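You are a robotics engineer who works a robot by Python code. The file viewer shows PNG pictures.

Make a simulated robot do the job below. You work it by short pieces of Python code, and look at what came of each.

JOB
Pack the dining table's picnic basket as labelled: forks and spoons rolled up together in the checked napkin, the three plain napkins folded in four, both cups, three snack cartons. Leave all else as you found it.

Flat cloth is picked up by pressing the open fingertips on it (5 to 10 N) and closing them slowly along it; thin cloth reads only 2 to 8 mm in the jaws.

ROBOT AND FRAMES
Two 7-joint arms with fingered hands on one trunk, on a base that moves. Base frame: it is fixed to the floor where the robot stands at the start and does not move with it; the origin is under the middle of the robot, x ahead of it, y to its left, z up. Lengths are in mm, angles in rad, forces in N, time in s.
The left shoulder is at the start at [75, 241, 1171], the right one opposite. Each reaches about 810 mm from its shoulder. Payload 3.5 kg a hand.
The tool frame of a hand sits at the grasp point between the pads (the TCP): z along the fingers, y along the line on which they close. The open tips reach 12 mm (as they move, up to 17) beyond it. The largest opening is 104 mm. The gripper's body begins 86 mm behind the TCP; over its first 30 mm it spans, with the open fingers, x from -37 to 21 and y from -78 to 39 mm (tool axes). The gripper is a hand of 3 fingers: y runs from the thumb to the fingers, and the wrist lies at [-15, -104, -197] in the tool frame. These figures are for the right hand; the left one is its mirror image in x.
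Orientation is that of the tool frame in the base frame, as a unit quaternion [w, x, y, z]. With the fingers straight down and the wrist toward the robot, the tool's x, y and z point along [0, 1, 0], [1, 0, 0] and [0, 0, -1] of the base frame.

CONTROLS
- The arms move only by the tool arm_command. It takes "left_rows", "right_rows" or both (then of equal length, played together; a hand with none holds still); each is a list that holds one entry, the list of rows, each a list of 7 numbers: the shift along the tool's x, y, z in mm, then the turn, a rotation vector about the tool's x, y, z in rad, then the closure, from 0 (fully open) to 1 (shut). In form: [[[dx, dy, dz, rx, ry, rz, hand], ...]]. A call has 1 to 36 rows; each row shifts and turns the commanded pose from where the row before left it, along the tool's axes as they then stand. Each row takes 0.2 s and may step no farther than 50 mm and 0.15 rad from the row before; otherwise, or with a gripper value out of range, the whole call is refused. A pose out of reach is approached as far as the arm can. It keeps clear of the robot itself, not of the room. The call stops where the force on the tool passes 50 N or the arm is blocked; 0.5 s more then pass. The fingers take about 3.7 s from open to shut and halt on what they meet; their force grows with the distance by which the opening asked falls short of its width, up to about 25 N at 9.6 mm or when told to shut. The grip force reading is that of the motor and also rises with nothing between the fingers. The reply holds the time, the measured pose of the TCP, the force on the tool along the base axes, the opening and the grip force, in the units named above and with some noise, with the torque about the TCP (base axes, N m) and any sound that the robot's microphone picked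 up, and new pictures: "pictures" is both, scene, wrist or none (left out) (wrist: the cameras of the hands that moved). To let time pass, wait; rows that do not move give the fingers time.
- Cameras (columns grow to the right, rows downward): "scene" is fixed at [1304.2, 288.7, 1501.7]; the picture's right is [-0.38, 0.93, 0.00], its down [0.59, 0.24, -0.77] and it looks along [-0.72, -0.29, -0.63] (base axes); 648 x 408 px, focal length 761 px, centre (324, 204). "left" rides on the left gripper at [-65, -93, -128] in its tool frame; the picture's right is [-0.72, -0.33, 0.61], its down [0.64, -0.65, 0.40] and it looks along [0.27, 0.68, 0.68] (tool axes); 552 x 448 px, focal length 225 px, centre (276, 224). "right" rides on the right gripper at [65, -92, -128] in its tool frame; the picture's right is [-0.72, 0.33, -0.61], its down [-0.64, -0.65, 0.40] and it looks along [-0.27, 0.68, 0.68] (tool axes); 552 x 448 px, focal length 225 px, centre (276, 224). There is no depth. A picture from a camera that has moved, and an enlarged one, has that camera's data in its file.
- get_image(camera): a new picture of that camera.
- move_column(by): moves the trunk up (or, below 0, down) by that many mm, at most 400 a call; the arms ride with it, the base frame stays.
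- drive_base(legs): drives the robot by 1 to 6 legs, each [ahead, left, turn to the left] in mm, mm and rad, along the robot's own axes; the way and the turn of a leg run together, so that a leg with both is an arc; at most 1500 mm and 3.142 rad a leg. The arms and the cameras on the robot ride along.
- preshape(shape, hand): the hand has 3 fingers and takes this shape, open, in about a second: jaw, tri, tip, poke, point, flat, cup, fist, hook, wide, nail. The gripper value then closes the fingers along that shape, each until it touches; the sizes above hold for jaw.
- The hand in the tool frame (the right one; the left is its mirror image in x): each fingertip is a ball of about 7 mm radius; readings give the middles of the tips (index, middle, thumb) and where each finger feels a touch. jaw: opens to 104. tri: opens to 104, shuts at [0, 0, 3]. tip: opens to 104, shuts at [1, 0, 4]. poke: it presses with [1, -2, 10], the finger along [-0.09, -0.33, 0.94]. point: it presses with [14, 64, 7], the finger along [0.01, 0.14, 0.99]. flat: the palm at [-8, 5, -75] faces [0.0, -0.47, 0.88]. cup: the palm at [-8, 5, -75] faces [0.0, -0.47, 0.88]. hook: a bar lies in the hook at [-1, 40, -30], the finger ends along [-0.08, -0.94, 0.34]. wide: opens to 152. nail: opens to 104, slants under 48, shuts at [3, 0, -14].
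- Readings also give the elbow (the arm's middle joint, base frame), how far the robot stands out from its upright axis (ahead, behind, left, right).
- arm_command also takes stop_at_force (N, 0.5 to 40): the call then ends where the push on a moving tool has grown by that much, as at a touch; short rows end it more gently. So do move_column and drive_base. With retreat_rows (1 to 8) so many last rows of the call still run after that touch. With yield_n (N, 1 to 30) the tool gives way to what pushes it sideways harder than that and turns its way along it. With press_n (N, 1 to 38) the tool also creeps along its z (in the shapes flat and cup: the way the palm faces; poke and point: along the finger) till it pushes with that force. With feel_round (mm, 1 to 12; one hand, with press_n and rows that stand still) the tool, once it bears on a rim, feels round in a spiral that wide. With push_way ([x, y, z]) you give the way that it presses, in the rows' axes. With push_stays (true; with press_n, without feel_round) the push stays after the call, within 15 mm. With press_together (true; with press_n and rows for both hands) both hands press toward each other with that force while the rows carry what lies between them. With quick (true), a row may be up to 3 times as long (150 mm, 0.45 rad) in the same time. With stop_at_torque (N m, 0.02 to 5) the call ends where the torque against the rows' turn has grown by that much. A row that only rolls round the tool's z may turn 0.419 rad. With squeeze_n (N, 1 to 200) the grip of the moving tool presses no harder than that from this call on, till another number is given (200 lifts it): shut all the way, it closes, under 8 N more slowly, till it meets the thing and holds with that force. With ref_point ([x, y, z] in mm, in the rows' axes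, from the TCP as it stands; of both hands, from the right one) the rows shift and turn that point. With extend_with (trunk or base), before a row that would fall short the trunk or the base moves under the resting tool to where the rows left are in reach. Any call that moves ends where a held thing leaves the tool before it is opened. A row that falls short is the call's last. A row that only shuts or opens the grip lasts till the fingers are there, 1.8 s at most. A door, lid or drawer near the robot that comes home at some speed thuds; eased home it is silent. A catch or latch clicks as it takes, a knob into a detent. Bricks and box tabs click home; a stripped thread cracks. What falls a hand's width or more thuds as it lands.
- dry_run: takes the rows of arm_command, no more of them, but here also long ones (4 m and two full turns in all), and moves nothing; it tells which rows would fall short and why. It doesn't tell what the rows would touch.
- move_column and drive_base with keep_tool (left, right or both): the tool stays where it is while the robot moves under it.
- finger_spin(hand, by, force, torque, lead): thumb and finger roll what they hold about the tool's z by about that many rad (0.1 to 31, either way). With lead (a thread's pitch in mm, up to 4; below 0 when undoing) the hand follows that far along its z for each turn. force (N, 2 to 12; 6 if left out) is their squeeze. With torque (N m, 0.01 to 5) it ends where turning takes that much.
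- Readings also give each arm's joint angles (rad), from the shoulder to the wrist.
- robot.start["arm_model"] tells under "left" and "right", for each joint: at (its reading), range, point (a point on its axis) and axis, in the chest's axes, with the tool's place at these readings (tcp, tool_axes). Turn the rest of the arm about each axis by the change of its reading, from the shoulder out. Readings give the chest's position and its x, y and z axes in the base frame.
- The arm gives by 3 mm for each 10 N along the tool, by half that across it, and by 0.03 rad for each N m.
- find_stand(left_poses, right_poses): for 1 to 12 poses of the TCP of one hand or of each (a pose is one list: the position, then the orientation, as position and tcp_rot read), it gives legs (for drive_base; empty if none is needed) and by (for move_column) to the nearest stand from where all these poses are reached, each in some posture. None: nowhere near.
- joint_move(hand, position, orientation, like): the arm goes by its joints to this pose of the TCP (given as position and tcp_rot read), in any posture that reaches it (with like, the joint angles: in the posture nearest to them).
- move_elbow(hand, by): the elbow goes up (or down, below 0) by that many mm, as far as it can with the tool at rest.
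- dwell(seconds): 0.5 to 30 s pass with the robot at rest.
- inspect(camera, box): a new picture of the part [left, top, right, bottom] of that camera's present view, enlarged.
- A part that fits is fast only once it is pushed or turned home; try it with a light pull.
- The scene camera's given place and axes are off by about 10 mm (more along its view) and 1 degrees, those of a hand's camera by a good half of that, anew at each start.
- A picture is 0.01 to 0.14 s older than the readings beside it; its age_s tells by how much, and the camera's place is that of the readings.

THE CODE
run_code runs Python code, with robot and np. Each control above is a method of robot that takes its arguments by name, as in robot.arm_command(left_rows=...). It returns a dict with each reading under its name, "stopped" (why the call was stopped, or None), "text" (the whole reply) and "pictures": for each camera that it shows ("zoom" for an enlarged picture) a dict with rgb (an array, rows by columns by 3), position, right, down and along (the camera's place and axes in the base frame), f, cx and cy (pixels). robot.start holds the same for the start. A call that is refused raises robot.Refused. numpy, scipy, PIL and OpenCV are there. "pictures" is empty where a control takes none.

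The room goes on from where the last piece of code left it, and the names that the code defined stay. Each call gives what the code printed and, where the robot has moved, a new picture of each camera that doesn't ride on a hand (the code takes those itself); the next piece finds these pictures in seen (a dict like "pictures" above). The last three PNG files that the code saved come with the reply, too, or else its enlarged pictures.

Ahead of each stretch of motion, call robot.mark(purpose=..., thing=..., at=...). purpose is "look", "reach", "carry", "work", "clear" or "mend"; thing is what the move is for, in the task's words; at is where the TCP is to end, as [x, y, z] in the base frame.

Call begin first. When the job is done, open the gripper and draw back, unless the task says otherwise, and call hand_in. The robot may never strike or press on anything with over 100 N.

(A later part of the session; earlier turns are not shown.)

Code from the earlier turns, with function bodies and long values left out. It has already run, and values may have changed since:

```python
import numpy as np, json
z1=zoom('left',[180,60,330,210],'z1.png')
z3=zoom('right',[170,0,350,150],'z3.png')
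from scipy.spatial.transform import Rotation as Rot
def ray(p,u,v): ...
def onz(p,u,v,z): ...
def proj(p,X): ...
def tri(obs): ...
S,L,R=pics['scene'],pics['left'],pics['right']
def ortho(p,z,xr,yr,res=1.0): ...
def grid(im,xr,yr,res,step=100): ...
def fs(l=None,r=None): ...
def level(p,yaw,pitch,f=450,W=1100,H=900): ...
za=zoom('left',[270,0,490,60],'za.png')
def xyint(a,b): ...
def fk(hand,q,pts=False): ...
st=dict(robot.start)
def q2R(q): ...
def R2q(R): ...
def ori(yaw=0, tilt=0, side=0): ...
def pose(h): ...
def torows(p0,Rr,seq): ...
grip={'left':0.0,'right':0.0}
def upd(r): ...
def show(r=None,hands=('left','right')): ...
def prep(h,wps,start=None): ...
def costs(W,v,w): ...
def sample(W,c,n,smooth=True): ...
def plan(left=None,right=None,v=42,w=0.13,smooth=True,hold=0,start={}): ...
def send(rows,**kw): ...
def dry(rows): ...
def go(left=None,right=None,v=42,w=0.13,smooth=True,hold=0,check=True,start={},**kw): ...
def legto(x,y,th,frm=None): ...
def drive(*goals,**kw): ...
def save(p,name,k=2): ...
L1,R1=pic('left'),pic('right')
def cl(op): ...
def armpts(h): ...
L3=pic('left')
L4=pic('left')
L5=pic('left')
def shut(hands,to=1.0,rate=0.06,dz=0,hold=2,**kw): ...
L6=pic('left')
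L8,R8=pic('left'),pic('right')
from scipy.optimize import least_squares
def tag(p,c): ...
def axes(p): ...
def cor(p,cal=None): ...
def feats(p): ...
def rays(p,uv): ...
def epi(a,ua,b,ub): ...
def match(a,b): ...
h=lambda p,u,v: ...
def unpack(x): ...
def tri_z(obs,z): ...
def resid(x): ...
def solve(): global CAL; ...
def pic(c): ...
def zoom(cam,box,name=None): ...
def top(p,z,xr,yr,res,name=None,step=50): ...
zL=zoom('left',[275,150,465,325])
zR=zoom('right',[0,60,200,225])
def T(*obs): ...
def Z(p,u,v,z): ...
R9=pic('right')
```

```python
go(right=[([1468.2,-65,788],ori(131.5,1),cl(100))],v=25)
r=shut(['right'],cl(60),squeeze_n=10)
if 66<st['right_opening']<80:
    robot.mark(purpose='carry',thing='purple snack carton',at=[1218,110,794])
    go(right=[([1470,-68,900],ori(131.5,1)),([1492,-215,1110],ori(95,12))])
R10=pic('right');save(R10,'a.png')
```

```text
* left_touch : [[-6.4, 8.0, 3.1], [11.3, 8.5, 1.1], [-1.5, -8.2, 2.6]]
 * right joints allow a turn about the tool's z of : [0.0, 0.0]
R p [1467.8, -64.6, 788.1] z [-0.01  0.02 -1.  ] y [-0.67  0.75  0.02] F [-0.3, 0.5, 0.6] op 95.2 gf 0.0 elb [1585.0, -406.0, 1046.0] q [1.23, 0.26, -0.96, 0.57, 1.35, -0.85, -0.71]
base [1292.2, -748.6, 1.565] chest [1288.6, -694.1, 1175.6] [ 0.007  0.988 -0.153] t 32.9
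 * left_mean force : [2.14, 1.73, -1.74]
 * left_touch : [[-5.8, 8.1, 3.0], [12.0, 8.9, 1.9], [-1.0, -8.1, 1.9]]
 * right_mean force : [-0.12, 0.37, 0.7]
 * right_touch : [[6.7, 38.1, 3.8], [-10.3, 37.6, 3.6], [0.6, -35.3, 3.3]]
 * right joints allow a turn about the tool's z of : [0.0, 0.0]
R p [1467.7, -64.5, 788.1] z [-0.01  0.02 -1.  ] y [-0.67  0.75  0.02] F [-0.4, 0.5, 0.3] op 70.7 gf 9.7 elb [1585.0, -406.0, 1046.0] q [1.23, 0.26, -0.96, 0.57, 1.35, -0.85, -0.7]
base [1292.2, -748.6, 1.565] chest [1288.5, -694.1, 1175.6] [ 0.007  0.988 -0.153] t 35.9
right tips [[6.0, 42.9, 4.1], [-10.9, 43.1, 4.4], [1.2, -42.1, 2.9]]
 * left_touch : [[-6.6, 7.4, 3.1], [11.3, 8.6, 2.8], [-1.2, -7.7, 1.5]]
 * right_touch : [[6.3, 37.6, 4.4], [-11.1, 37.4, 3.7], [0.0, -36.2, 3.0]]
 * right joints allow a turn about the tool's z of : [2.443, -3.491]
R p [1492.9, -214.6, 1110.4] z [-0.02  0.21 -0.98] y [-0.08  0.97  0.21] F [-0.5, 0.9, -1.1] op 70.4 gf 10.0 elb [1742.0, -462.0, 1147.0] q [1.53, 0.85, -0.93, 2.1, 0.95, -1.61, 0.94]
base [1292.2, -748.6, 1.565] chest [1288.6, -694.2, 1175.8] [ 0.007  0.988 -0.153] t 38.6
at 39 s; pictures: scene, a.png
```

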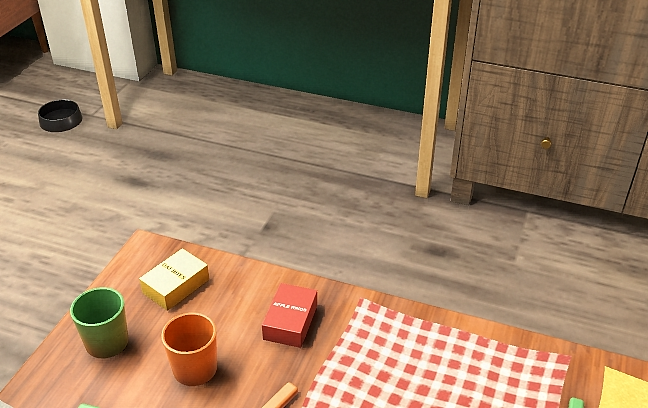

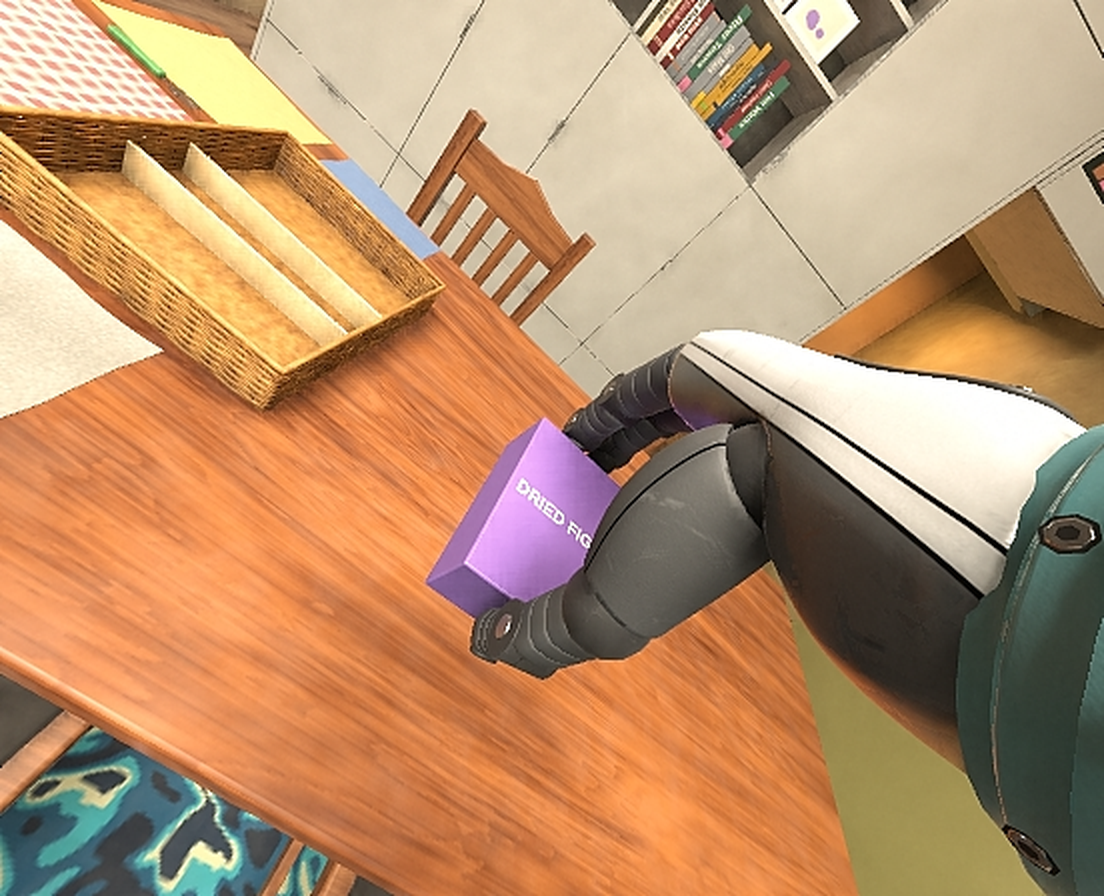

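```python
xr=(600,960);yr=(-280,100)
save(np.vstack([np.hstack([top(R,798.5,xr,yr,0.7),top(za,798.5,xr,yr,0.7)]),np.hstack([top(S,798.5,xr,yr,0.7),top(R1,798.5,xr,yr,0.7)])]),'a.png',1)
save(np.vstack([np.hstack([top(R,835,xr,yr,0.7),top(za,835,xr,yr,0.7)]),np.hstack([top(S,835,xr,yr,0.7),top(L8,835,xr,yr,0.7)])]),'b.png',1)
def remap(stand,P,Rr):
    x0,y0,t0=st['robot x, y, heading'];x,y,t=stand
    Rz=Rot.from_euler('z',t0-t).as_matrix()
    return Rz@(np.array(P,float)-[x,y,0])+[x0,y0,0],Rz@Rr
def drystand(stand,h,poses):
    p,Rr=pose(h);seq=[(*remap(stand,P,Q),grip[h]) for P,Q in poses]
    r=robot.dry_run(**{h+'_rows':[torows(p,Rr,seq)]})
    return ' | '.join(l for l in r['text'].split('\n') if 'fingertips' not in l)[:170]
for stand in [(440,200,0),(440,200,0.26),(440,280,0.26),(440,200,0.5),(440,280,0.5)]:
    print(stand)
    for n,ps in (('far112',[([1100,112,900],ori()),([1218,112,794],ori())]),('far45',[([1100,45,900],ori()),([1218,45,794],ori())]),
       ('red',[([800,0,900],ori()),([700,0,788],ori(5))]),('red90',[([800,0,900],ori(60)),([700,0,788],ori(95))]),('yel',[([800,-170,900],ori()),([700,-170,788],ori(-20))])):
        print('   ',n,drystand(stand,'right',ps))
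```

```text
(440, 200, 0)
    far112 right hand would fall short: row 2 (row 2: the arm is stretched; short by 66.0 mm and 0.0 rad; the last pose is in reach with the trunk moved by -200.0 mm; with extend_wi
    far45 right hand would fall short: row 2 (row 2: the arm is stretched; short by 53.0 mm and 0.0 rad; the last pose is in reach with the trunk moved by -200.0 mm; with extend_wi
    red right hand would fall short: row 1, 2 (row 1: joint 4 at its end (1 is at the shoulder); short by 104.0 mm and 0.07 rad; the last pose is in reach with the trunk moved by
    red90 every row is in reach
    yel right hand would fall short: row 2 (row 2: joint 4 at its end (1 is at the shoulder); short by 113.0 mm and 0.262 rad; the last pose is in reach with the trunk moved by 5
(440, 200, 0.26)
    far112 every row is in reach
    far45 every row is in reach
    red right hand would fall short: row 1, 2 (row 1: joint 4 at its end (1 is at the shoulder); short by 190.0 mm and 0.227 rad; the last pose is in reach with the trunk moved b
    red90 right hand would fall short: row 1, 2 (row 1: joint 4 at its end (1 is at the shoulder); short by 131.0 mm and 0.279 rad; another posture of the arm reaches the last pose
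    yel right hand would fall short: row 1, 2 (row 1: joint 4 at its end (1 is at the shoulder); short by 261.0 mm and 0.244 rad; the last pose is in reach with the trunk moved b
(440, 280, 0.26)
    far112 every row is in reach
    far45 every row is in reach
    red right hand would fall short: row 1, 2 (row 1: joint 4 at its end (1 is at the shoulder); short by 222.0 mm and 0.244 rad; the last pose is in reach with the trunk moved b
    red90 every row is in reach
    yel right hand would fall short: row 1 (row 1: joint 4 at its end (1 is at the shoulder); short by 282.0 mm and 0.244 rad; another posture of the arm reaches the last pose; w
(440, 200, 0.5)
    far112 every row is in reach
    far45 every row is in reach
    red right hand would fall short: row 1, 2 (row 1: joint 4 at its end (1 is at the shoulder); short by 278.0 mm and 0.419 rad; the last pose is in reach with the trunk moved b
    red90 right hand would fall short: row 1, 2 (row 1: joint 4 at its end (1 is at the shoulder); short by 255.0 mm and 0.314 rad; another posture of the arm reaches the last pose
    yel right hand would fall short: row 1, 2 (row 1: joint 4 at its end (1 is at the shoulder); short by 394.0 mm and 0.454 rad; another posture of the arm reaches the last pose
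(440, 280, 0.5)
    far112 every row is in reach
    far45 every row is in reach
    red right hand would fall short: row 1, 2 (row 1: joint 4 at its end (1 is at the shoulder); short by 332.0 mm and 0.436 rad; the last pose is in reach with the trunk moved b
    red90 right hand would fall short: row 1, 2 (row 1: joint 4 at its end (1 is at the shoulder); short by 303.0 mm and 0.314 rad; another posture of the arm reaches the last pose
    yel right hand would fall short: row 1, 2 (row 1: joint 4 at its end (1 is at the shoulder); short by 454.0 mm and 0.471 rad; another posture of the arm reaches the last pose
at 39 s; pictures: scene, a.png, b.png
```

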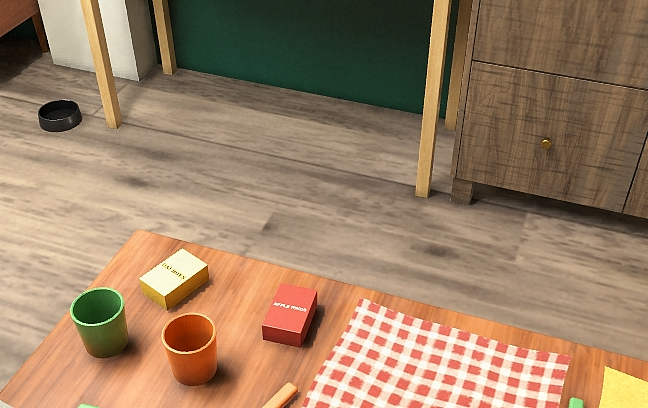

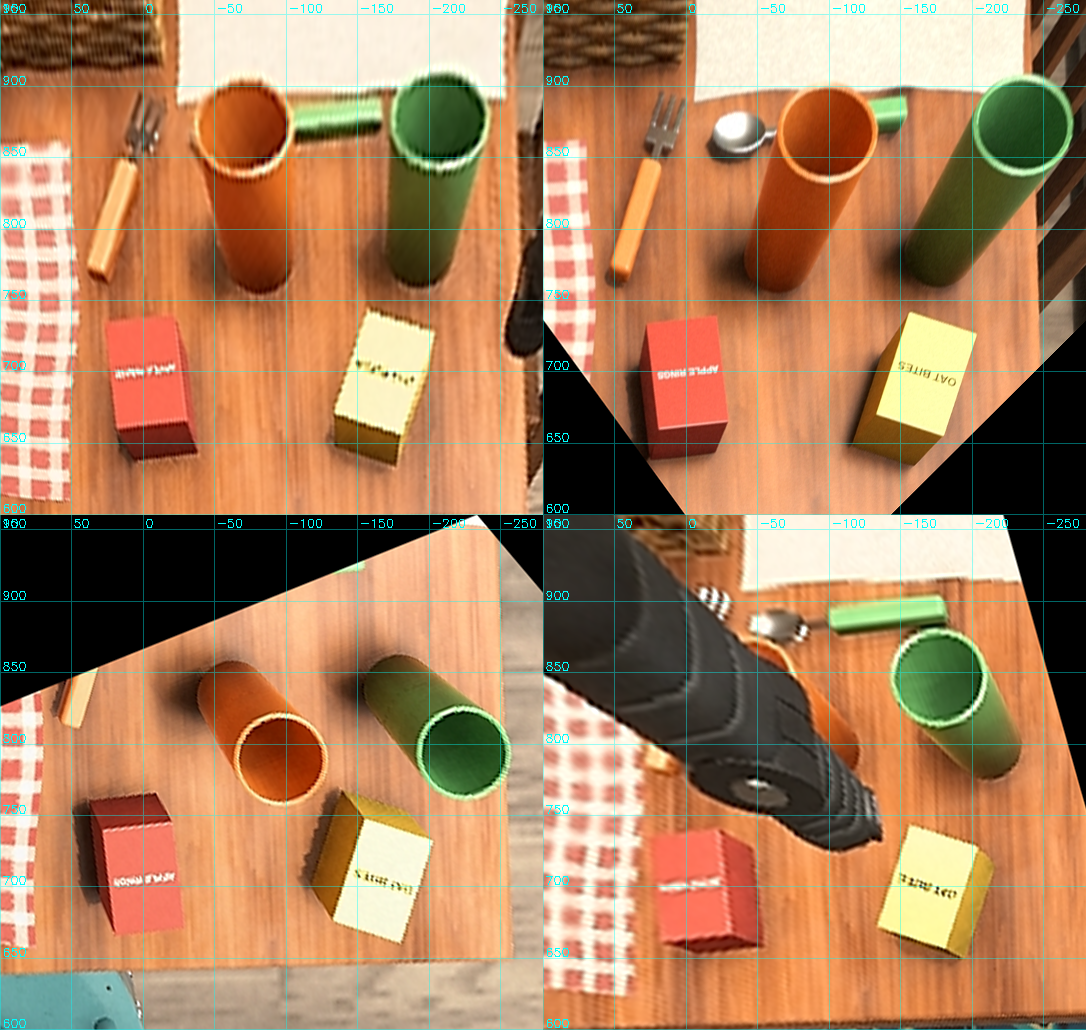

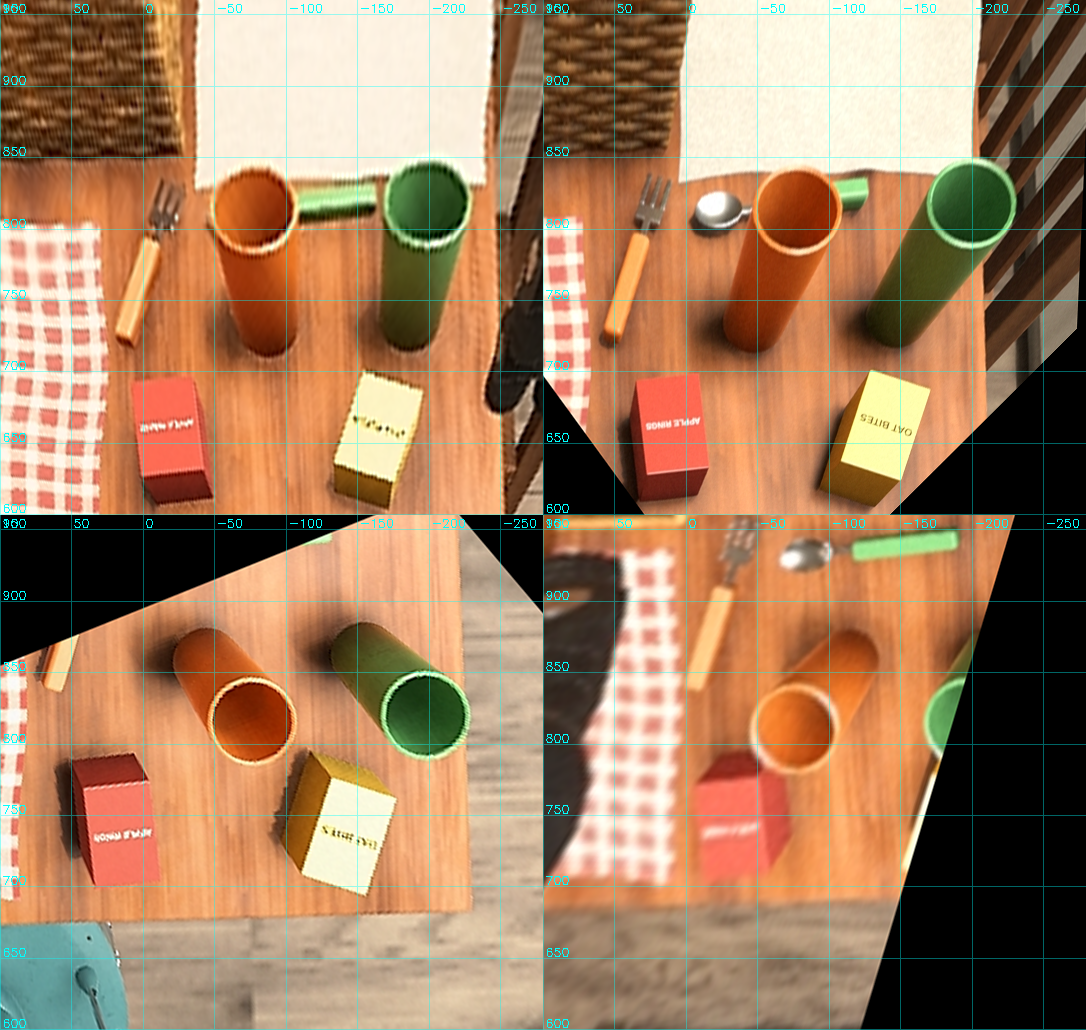

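```python
def okstand(stand,h,poses):
    p,Rr=pose(h);seq=[(*remap(stand,P,Q),grip[h]) for P,Q in poses]
    r=robot.dry_run(**{h+'_rows':[torows(p,Rr,seq)]})
    return 'every row is in reach' in r
tasks={'purple':[([1000,112,950],ori()),([1195,114,794],ori(1.5))],
'redput':[([1000,52,950],ori()),([1215,52,794],ori(1.5))],
'red':[([1050,50,900],ori(10)),([800,0,900],ori(90)),([700,0,788],ori(95))],
'yel':[([1050,50,900],ori(10)),([800,-100,900],ori(80)),([698,-168,788],ori(72))],
'green':[([1003,75,900],ori(90)),([818,-199,820],ori(80))],
'cupput':[([1003,75,900],ori(90)),([1074,78,826],ori(90))]}
for x in (410,440):
  for y in (160,240,320):
    for t in (0,0.1,0.2):
        print((x,y,t),[k for k,v in tasks.items() if not okstand((x,y,t),'right',v)])
```

```text
(410, 160, 0) ['purple', 'redput', 'cupput']
(410, 160, 0.1) ['purple', 'redput', 'cupput']
(410, 160, 0.2) ['purple', 'redput']
(410, 240, 0) ['purple', 'redput', 'cupput']
(410, 240, 0.1) ['purple', 'redput', 'cupput']
(410, 240, 0.2) ['purple', 'redput']
(410, 320, 0) ['purple', 'redput', 'cupput']
(410, 320, 0.1) ['purple', 'redput', 'cupput']
(410, 320, 0.2) ['purple', 'redput', 'cupput']
(440, 160, 0) ['purple', 'redput', 'cupput']
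(440, 160, 0.1) ['purple', 'redput']
(440, 160, 0.2) ['redput']
(440, 240, 0) ['purple', 'redput', 'cupput']
(440, 240, 0.1) ['purple', 'redput']
(440, 240, 0.2) []
(440, 320, 0) ['purple', 'redput', 'cupput']
(440, 320, 0.1) ['redput']
(440, 320, 0.2) []
at 39 s; pictures: scene
```

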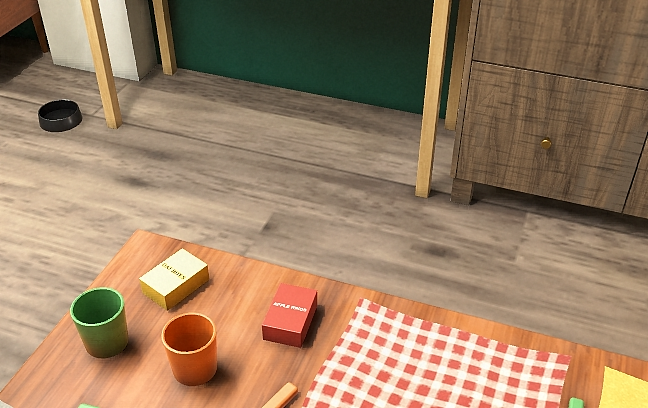

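```python
robot.mark(purpose='carry',thing='spoon',at=[720,215,785])
r=drive((420,-765,np.pi/2),(230,205,0))
L11,R11,S11=pic('left'),pic('right'),pic('scene')
xr=(580,1000);yr=(-20,440)
save(np.hstack([top(L11,771,xr,yr,0.7),top(R11,771,xr,yr,0.7)]),'a.png',1)
```

```text
* left_touch : [[-5.8, 8.3, 3.8], [10.9, 9.3, 3.0], [-1.8, -8.1, 1.7]]
 * right_touch : [[6.0, 38.6, 4.0], [-11.3, 38.1, 4.2], [0.6, -35.9, 3.5]]
 * cut short : leg 2
L p [775.0, 411.8, 1110.3] z [ 0.31 -0.   -0.95] y [ 0.95 -0.    0.31] F [1.4, -2.1, -1.5] op 15.6 gf 14.1 elb [472.0, 668.0, 1248.0] q [2.16, 1.0, -1.74, 2.16, 0.98, -1.24, 1.28]
R p [770.1, -9.0, 1110.3] z [ 0.21  0.02 -0.98] y [0.97 0.1  0.21] F [-0.2, 0.6, -1.2] op 70.4 gf 9.9 elb [527.0, -262.0, 1147.0] q [1.53, 0.85, -0.93, 2.1, 0.95, -1.61, 0.94]
base [235.1, 187.7, 0.009] chest [287.1, 186.8, 1175.8] [ 0.988  0.01  -0.153] t 48.5
at 48 s; pictures: scene, a.png
```

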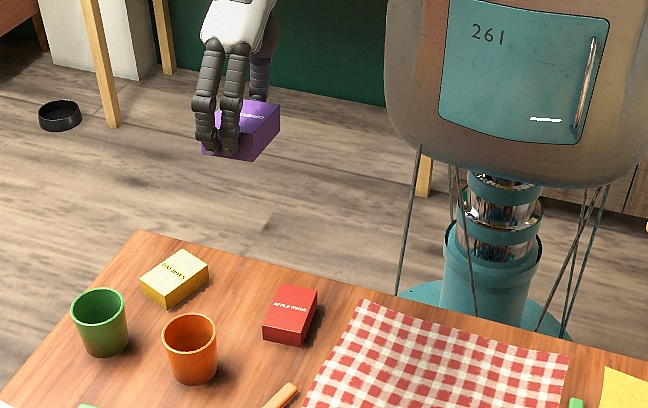

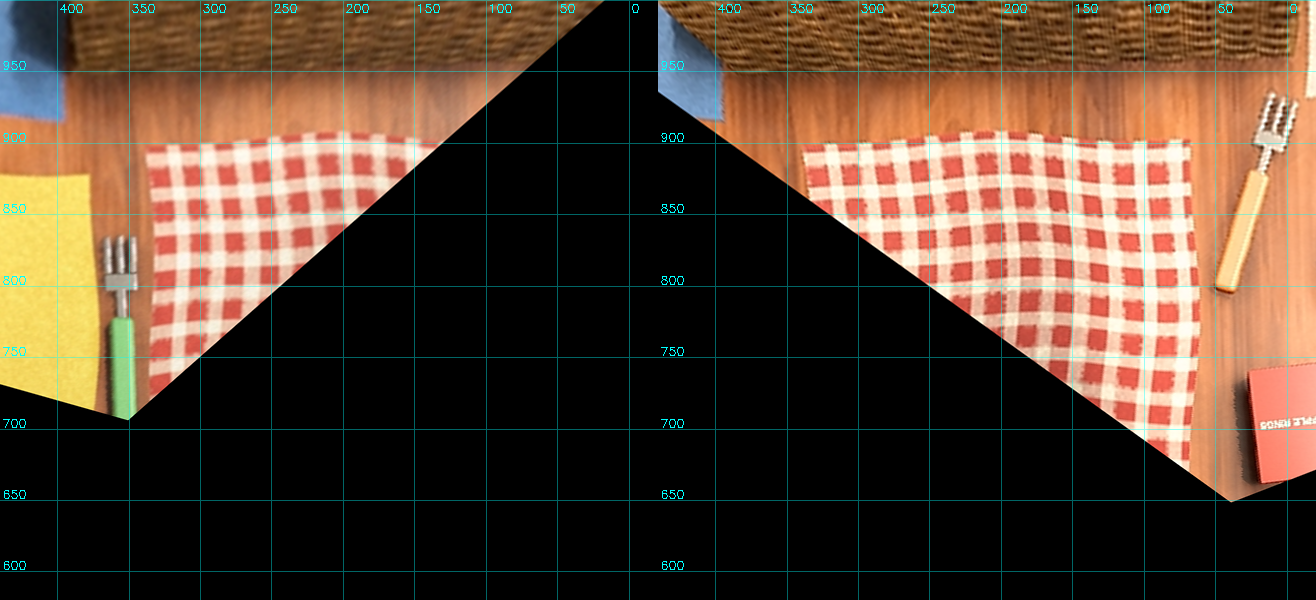

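```python
def inrobot(p,stand):
    q=cor(p);Rz=Rot.from_euler('z',-stand[2]).as_matrix()
    q['position']=Rz@(q['position']-[stand[0],stand[1],0])
    for k in('right','down','along'): q[k]=Rz@q[k]
    return q
Sa=inrobot(S,(1,3.1,0.004));Sb=inrobot(S11,st['robot x, y, heading'])
print('streak',tri([(Sa,452,24),(Sb,545,119)]),'panel corner',tri([(Sa,369,27),(Sb,441,117)]))
for uv in [(520,187),(480,176),(560,189)]:
    o,d=ray(Sb,*uv);print([(o+d*(x-o[0])/d[0]).round() for x in (0,50,100)])
save(np.hstack([top(L5,781,(1400,1600),(-230,-110),0.25,step=10),top(L6,781,(1400,1600),(-230,-110),0.25,step=10),top(L4,781,(1400,1600),(-230,-110),0.25,step=10)]),'a.png',1)
print('handle end top corner',T(h(L5,677,431),h(L3,787,557)))
```

```text
streak (array([160.3,  46. , 945.1]), [1.1, 1.1]) panel corner (array([163.8, -92.8, 917.4]), [2.2, 2.2])
[array([  0.,  22., 710.]), array([ 50.,  26., 747.]), array([100.,  29., 784.])]
[array([  0., -46., 714.]), array([ 50., -40., 751.]), array([100., -33., 788.])]
[array([  0.,  86., 723.]), array([ 50.,  86., 760.]), array([100.,  86., 796.])]
handle end top corner (array([1564.9, -166.5,  784.5]), [0.0, 0.0])
at 48 s; pictures: a.png
```

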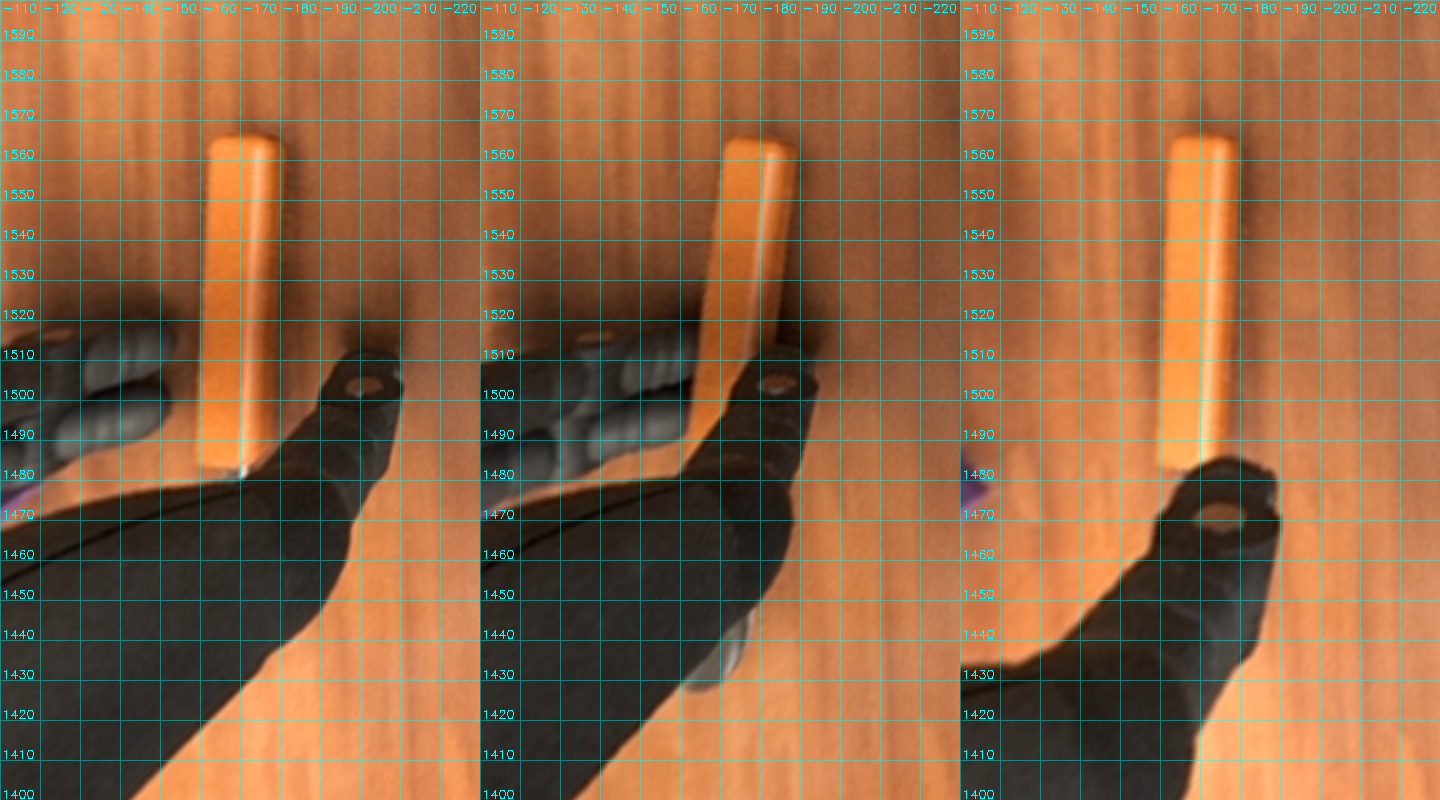

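```python
def intool(p,h,ps=None):
    P,Rr=ps or pose(h);q=cor(p)
    q['position']=Rr.T@(q['position']-P)
    for k in('right','down','along'): q[k]=Rr.T@q[k]
    return q
qa=intool(L11,'left')
print([onz(qa,u/2,v/2,1).round(1) for u,v in((690,446),(530,555))])
go(left=[([745,215,880],ori(5.5,0)),([745,209,797],ori(5.5,0))])
L12=pic('left')
top(L12,797,(680,820),(120,300),0.2,'a.png',20);
```

```text
[array([-60.3,   1.2,   1. ]), array([13. ,  8.7,  1. ])]
 * left_touch : [[-3.3, 8.2, 2.2], [9.7, 7.7, 2.2], [-2.5, -8.1, 1.8]]
 * right_touch : [[5.7, 38.6, 3.6], [-9.1, 37.8, 3.6], [1.5, -35.8, 3.1]]
 * left joints allow a turn about the tool's z of : [1.047, -1.571]
L p [744.7, 209.3, 796.8] z [ 0.  0. -1.] y [1.   0.09 0.  ] F [0.9, 0.0, 0.1] op 16.3 gf 13.9 elb [599.0, 466.0, 1110.0] q [1.55, 0.2, -1.97, 1.66, 0.67, -1.27, 1.86]
base [235.2, 187.9, 0.009] chest [287.0, 187.2, 1175.5] [ 0.988  0.01  -0.153] t 51.4
at 51 s; pictures: scene, a.png
```

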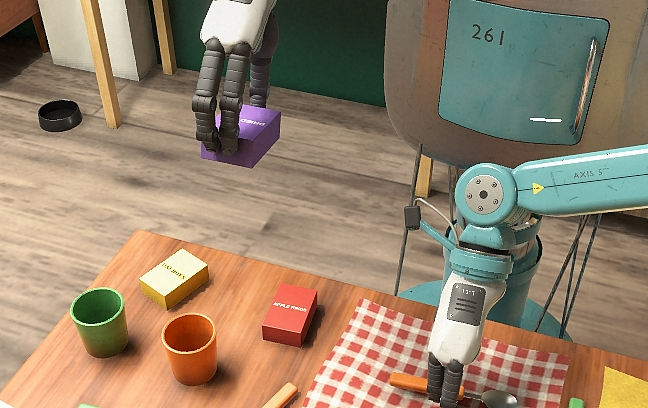

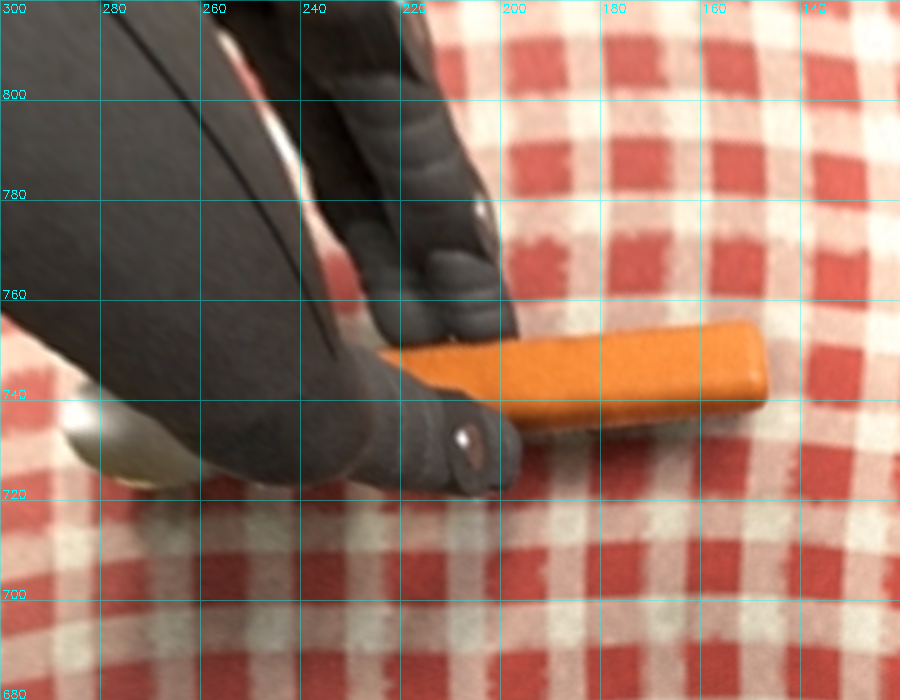

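```python
r=go(left=[([745,209,788],ori(1.5,0)),([745,209,780],ori(1.5,0))],v=3,smooth=False,stop_at_force=3)
R12=pic('right');save(R12,'b.png')
```

```text
* left_touch : [[-5.9, 7.9, 3.1], [9.2, 8.9, 1.6], [-1.1, -7.7, 1.9]]
 * right_touch : [[5.5, 38.2, 3.5], [-11.0, 38.6, 3.8], [0.9, -35.8, 3.0]]
 * left joints allow a turn about the tool's z of : [1.047, -1.571]
L p [745.0, 209.0, 781.8] z [ 0.  0. -1.] y [1.   0.03 0.  ] F [0.2, -0.2, 2.2] op 16.3 gf 14.6 elb [596.0, 468.0, 1102.0] q [1.53, 0.21, -1.99, 1.63, 0.63, -1.21, 1.82]
base [235.2, 187.9, 0.009] chest [286.7, 187.2, 1175.6] [ 0.988  0.01  -0.153] t 53.0
at 53 s; pictures: scene, b.png
```

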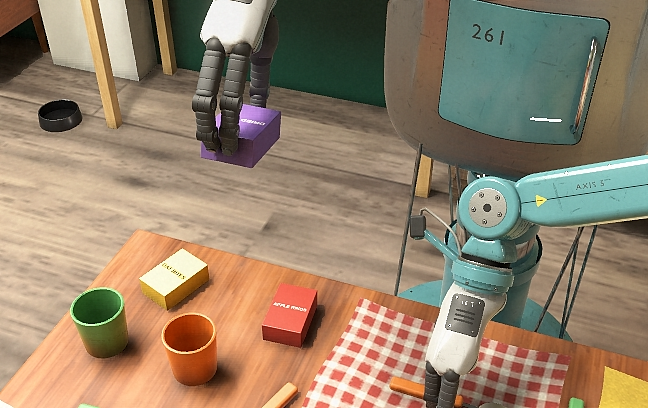

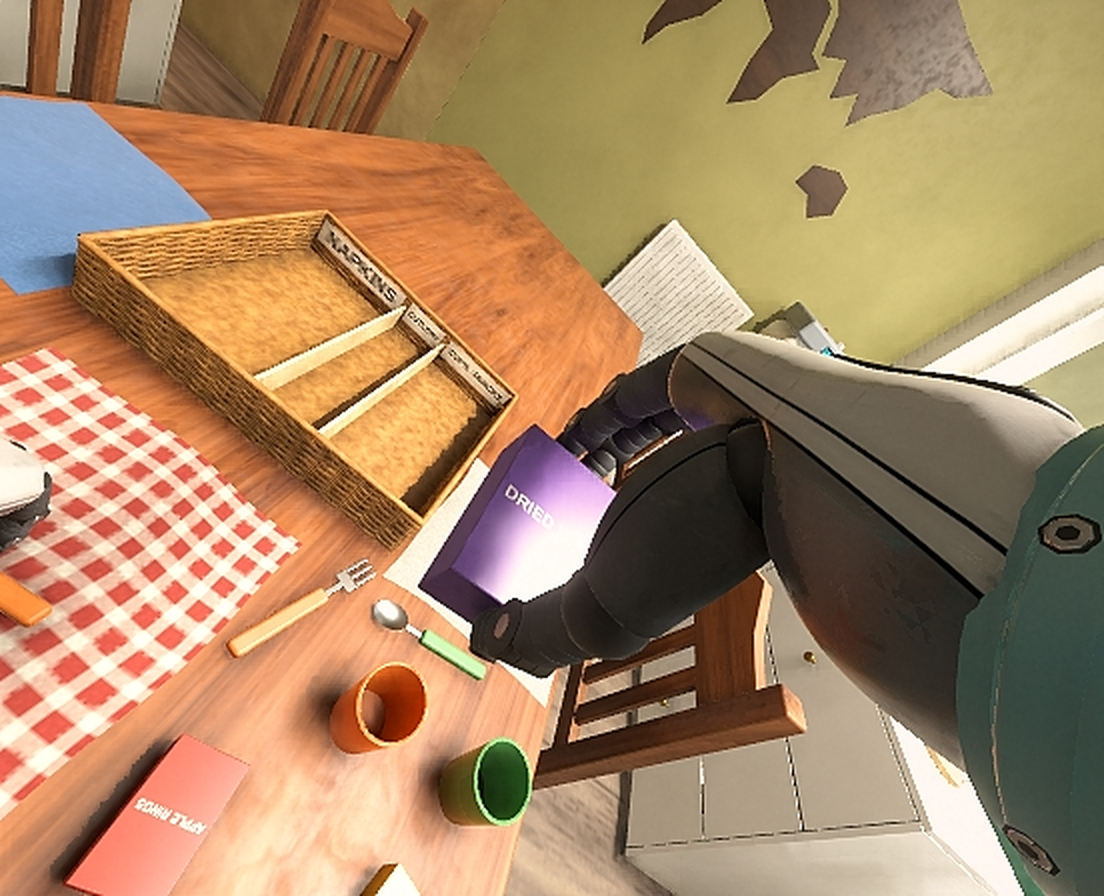

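```python
robot.mark(purpose='clear',thing='spoon',at=[720,400,1000])
def release(h,op,dz=1.5,hold=1,**kw):
    Rr=pose(h)[1];d=Rr.T@np.array([0,0,dz])
    rows=[[*map(float,d),0,0,0,cl(op)]]+[[0,0,0,0,0,0,cl(op)]]*hold
    r=send({h:rows},**kw);show(r,[h]);return r
release('left',27,dz=3)
go(left=[([745,209,840],ori(1.5,0),cl(27)),([730,400,1000],ori(0,0),cl(45))])
L13=pic('left');R13=pic('right')
xr=(580,1000);yr=(-20,440)
save(np.hstack([top(L13,781,xr,yr,0.7),top(R13,781,xr,yr,0.7)]),'a.png',1)
```

```text
* right_touch : [[6.0, 38.1, 3.7], [-9.6, 38.2, 3.8], [1.8, -35.7, 2.7]]
 * left joints allow a turn about the tool's z of : [1.047, -1.571]
L p [744.8, 209.0, 783.2] z [ 0.  0. -1.] y [1.   0.03 0.  ] F [0.6, -0.6, -0.1] op 26.9 gf 0.1 elb [597.0, 468.0, 1103.0] q [1.53, 0.21, -1.98, 1.64, 0.63, -1.22, 1.82]
base [235.2, 187.9, 0.009] chest [287.1, 187.2, 1175.5] [ 0.988  0.01  -0.153] t 54.0
 * right_touch : [[6.4, 38.1, 3.2], [-11.5, 37.8, 2.8], [1.0, -37.2, 2.6]]
 * left joints allow a turn about the tool's z of : [3.665, -2.094]
L p [732.0, 400.5, 1000.1] z [-0.01  0.   -1.  ] y [ 1.   -0.01 -0.01] F [0.4, -1.1, -0.7] op 44.2 gf 0.1 elb [493.0, 659.0, 1227.0] q [2.03, 0.95, -1.85, 2.15, 1.08, -1.23, 1.3]
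base [235.2, 187.9, 0.009] chest [286.3, 187.1, 1178.0] [ 0.988  0.01  -0.151] t 56.7
at 57 s; pictures: scene, a.png
```

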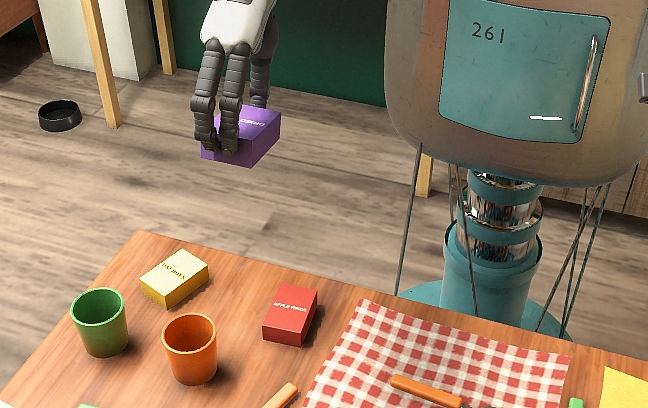

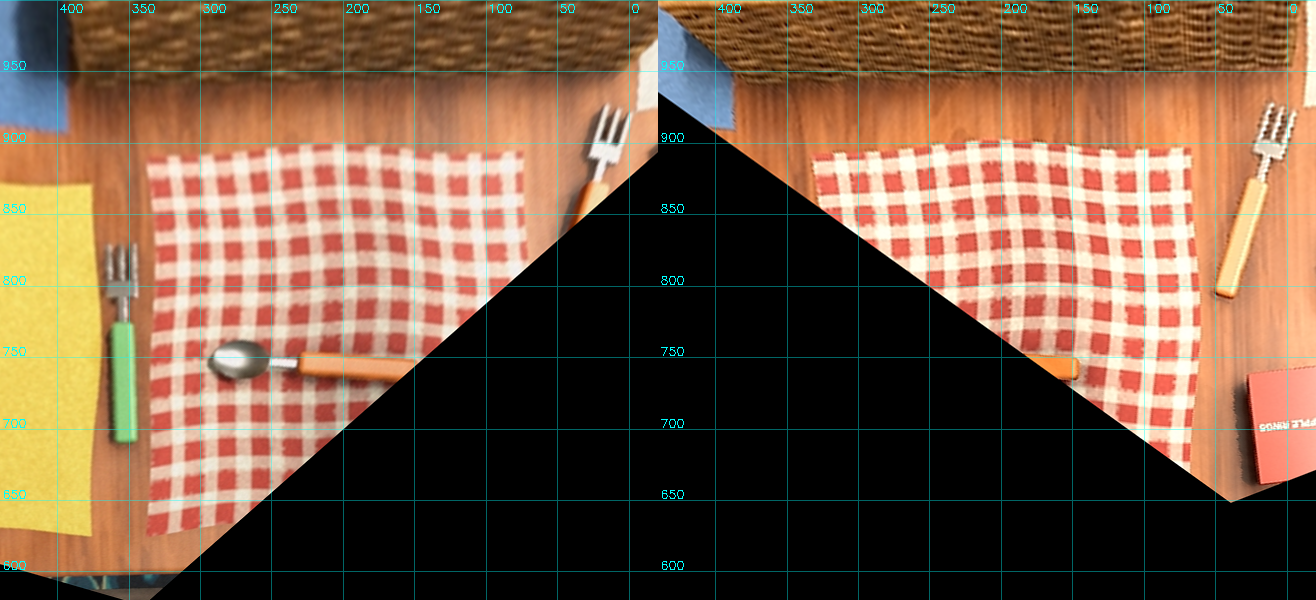

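```python
robot.mark(purpose='carry',thing='purple snack carton',at=[1195,114,799])
r=drive((432,265,0.27))
R14=pic('right');L14=pic('left')
save(R14,'a.png')
q=intool(R14,'right')
```

```text
* right_touch : [[6.4, 38.2, 4.2], [-11.2, 38.2, 2.3], [0.8, -36.0, 3.3]]
L p [848.8, 601.2, 999.7] z [-0.01 -0.   -1.  ] y [ 0.97  0.26 -0.01] F [1.0, -0.6, -0.5] op 44.2 gf 0.1 elb [549.0, 787.0, 1227.0] q [2.02, 0.95, -1.85, 2.15, 1.08, -1.23, 1.3]
R p [993.7, 216.6, 1110.1] z [ 0.19  0.07 -0.98] y [0.91 0.35 0.21] F [0.3, 0.5, -0.9] op 70.4 gf 9.9 elb [825.0, -92.0, 1148.0] q [1.52, 0.85, -0.93, 2.1, 0.95, -1.61, 0.94]
base [425.5, 260.3, 0.281] chest [475.3, 277.7, 1177.9] [ 0.951  0.27  -0.151] t 58.6
at 59 s; pictures: scene, a.png
```

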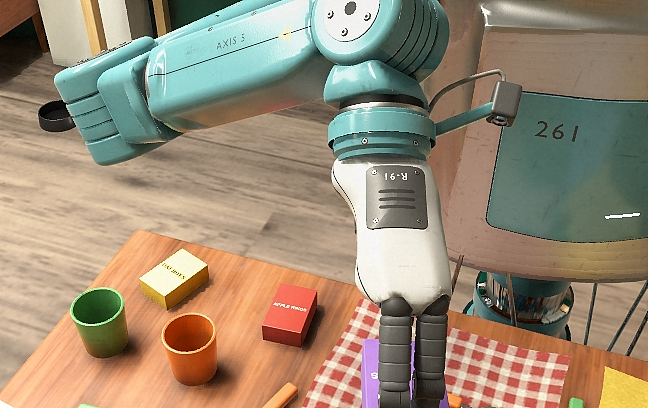

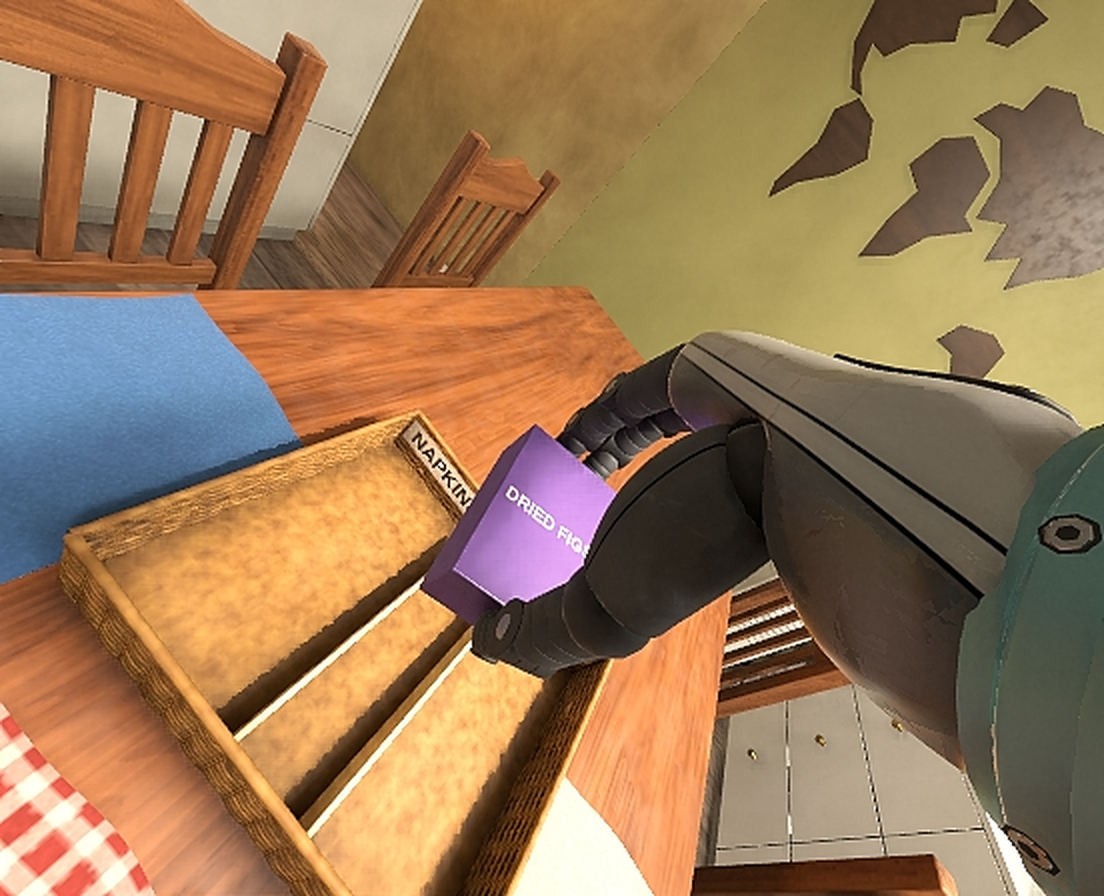

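```python
def fitbox(q,pts,lines,dims,x0,prior=None):
    a,b,c=np.array(dims)/2
    def C(x,s): return x[:3]+Rot.from_rotvec(x[3:]).apply(np.array(s)*[a,b,c])
    def f(x):
        o=[proj(q,C(x,s))-np.array(uv) for s,uv in pts]
        for s1,s2,uv in lines:
            A,B=proj(q,C(x,s1)),proj(q,C(x,s2));d=(B-A)/np.linalg.norm(B-A);e=np.array(uv)-A;o.append([d[0]*e[1]-d[1]*e[0]])
        if prior is not None: o.append((x-x0)/prior)
        return np.concatenate(o)
    s=least_squares(f,np.array(x0,float));return s.x,s.fun
x,f=fitbox(q,[((1,1,-1),(535/2,424/2)),((1,-1,-1),(453/2,568/2)),((1,-1,1),(421/2,589/2)),((1,1,1),(500/2,463/2))],
  [((1,1,-1),(-1,1,-1),(616/2,489/2)),((1,-1,-1),(-1,-1,-1),(503/2,605/2))],(49,74,29),[0,1,8,0,0,0],np.array([10,1,10,.1,.3,.05]))
print(x[:3].round(1),np.degrees(x[3:]).round(1),f.round(1))
for X in (1195,1210):
    print(X,dry(plan(right=[([1150,120,900],ori(1.5,0)),([X,114,860],ori(1.5,0)),([X,114,795],ori(1.5,0))])))
```

```text
[-1.7  1.3  9.9] [ 1.9 -5.5  1. ] [-0.3  1.2 -0.4 -0.3 -0.6  1.8  1.2 -2.3 -0.7  1.2 -0.2  0.3  0.2  0.3
 -0.3  0.4]
1195 every row is in reach
1210 every row is in reach
at 59 s; pictures: scene
```

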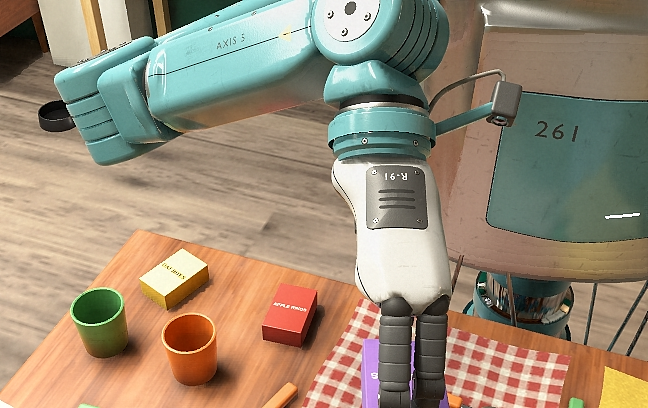

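```python
robot.mark(purpose='carry',thing='purple snack carton',at=[1210,116,801])
go(right=[([1170,130,930],ori(1.5,2)),([1210,116,862],ori(1.5,2))],squeeze_n=13)
R15=pic('right');save(R15,'a.png')
top(R15,819,(1100,1320),(-10,250),0.3,'b.png',20);
```

```text
* right_touch : [[6.2, 37.5, 3.9], [-11.1, 38.0, 3.3], [0.7, -37.8, 2.9]]
 * right joints allow a turn about the tool's z of : [0.698, -0.524]
R p [1210.0, 116.2, 861.5] z [ 0.04  0.   -1.  ] y [1.   0.03 0.04] F [-0.3, 0.2, 0.1] op 70.7 gf 12.9 elb [841.0, -9.0, 1077.0] q [1.3, 0.55, -1.06, 0.84, 0.77, -0.93, 0.58]
base [426.0, 260.5, 0.281] chest [475.6, 277.7, 1177.4] [ 0.951  0.271 -0.152] t 61.2
at 61 s; pictures: scene, a.png, b.png
```

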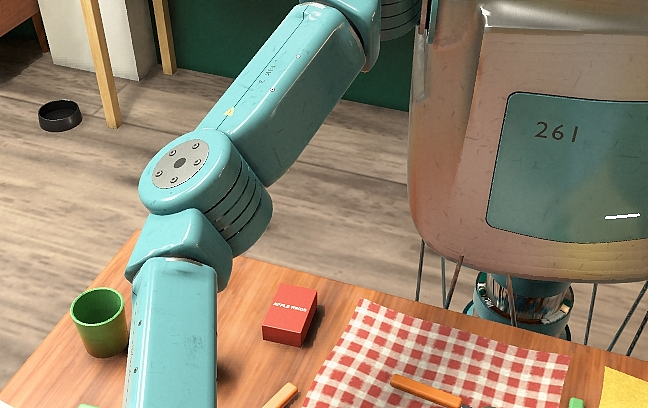

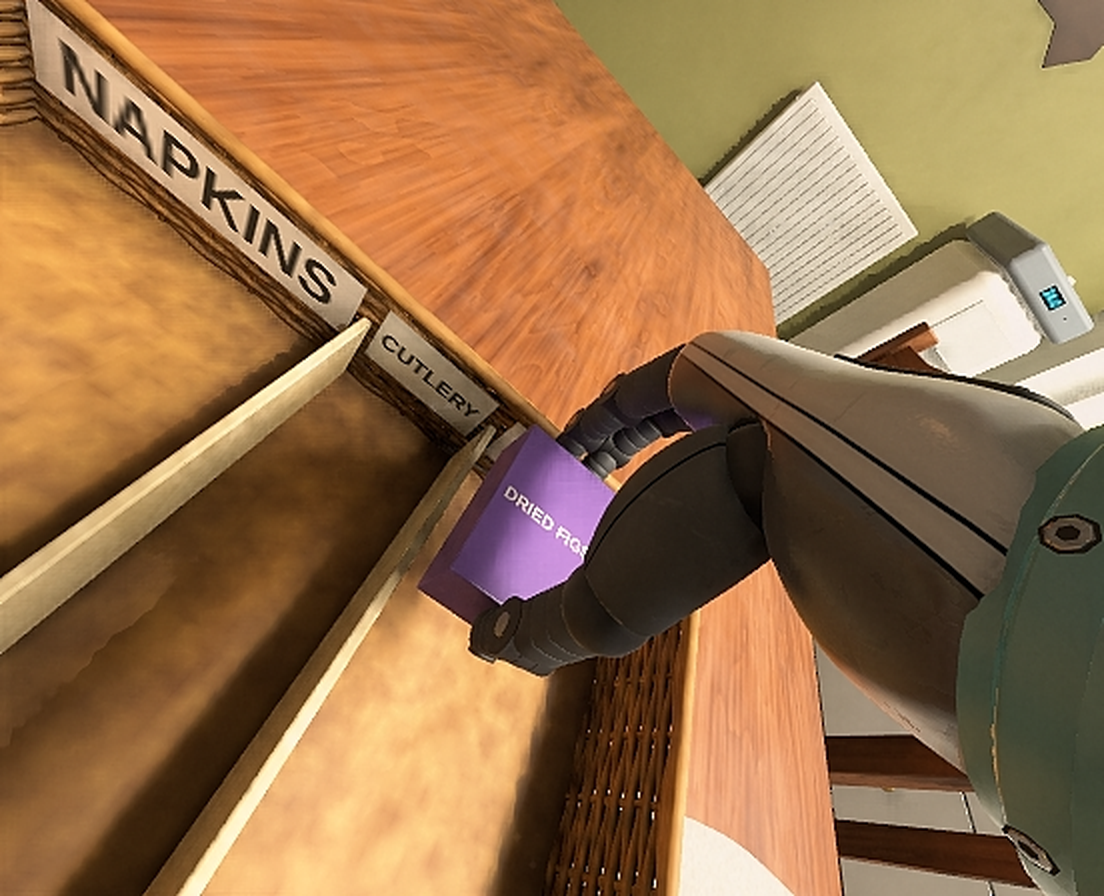

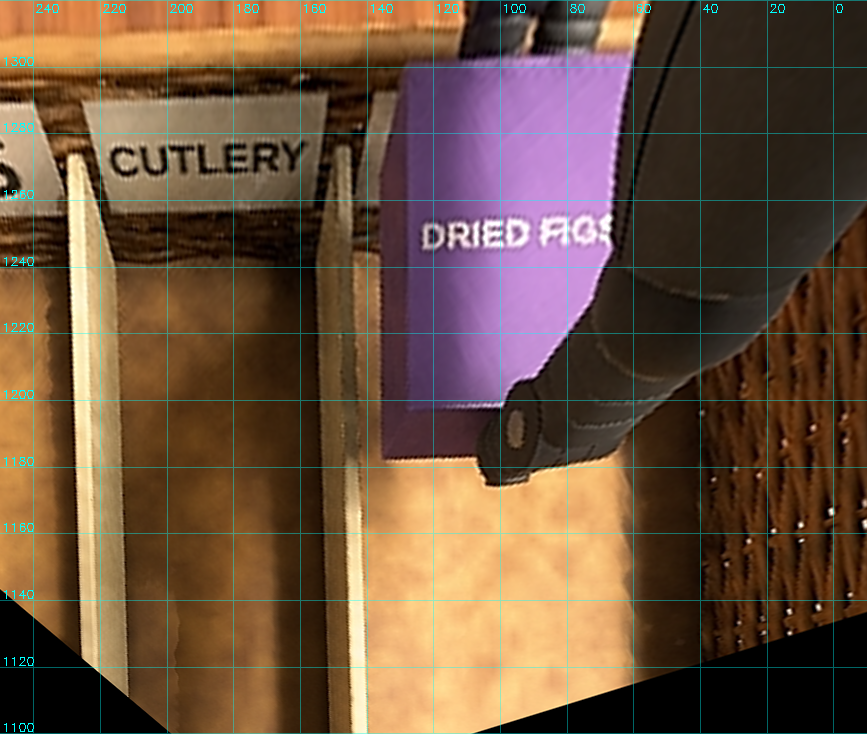

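```python
r=go(right=[([1210,115,812],ori(1.5,2))],v=14)
r=go(right=[([1210,115,793],ori(1.5,2))],v=3,smooth=False,stop_at_force=3)
R16=pic('right');save(R16,'a.png')
```

```text
* right_touch : [[6.3, 38.7, 3.9], [-10.9, 37.1, 4.1], [0.4, -36.5, 3.1]]
 * right joints allow a turn about the tool's z of : [0.524, -0.175]
R p [1209.7, 114.9, 812.7] z [ 0.03 -0.   -1.  ] y [1.   0.02 0.03] F [-0.8, 0.2, 0.1] op 70.7 gf 12.8 elb [839.0, 13.0, 1061.0] q [1.26, 0.47, -1.05, 0.67, 0.75, -0.81, 0.55]
base [426.0, 260.5, 0.281] chest [475.6, 277.7, 1177.3] [ 0.951  0.271 -0.152] t 62.7
STOPPED: stopped in row 6 (right hand): the force on the tool changed by as much as was asked; the commanded pose now lies on the row's line, as far along as the tool got
 * right_touch : [[6.1, 38.9, 3.5], [-10.3, 38.0, 3.4], [0.0, -36.7, 3.8]]
 * right joints allow a turn about the tool's z of : [0.524, -0.175]
 * stopped in row 6 (right hand) : the force on the tool changed by as much as was asked; the commanded pose now lies on the row's line, as far along as the tool got
R p [1210.3, 114.7, 802.7] z [ 0.04  0.   -1.  ] y [1.   0.03 0.04] F [-0.5, 0.1, -1.1] op 70.4 gf 13.0 elb [837.0, 16.0, 1057.0] q [1.24, 0.46, -1.04, 0.64, 0.76, -0.77, 0.53]
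base [426.0, 260.5, 0.281] chest [475.7, 277.7, 1177.3] [ 0.951  0.271 -0.152] t 64.4
at 64 s; pictures: scene, a.png
```

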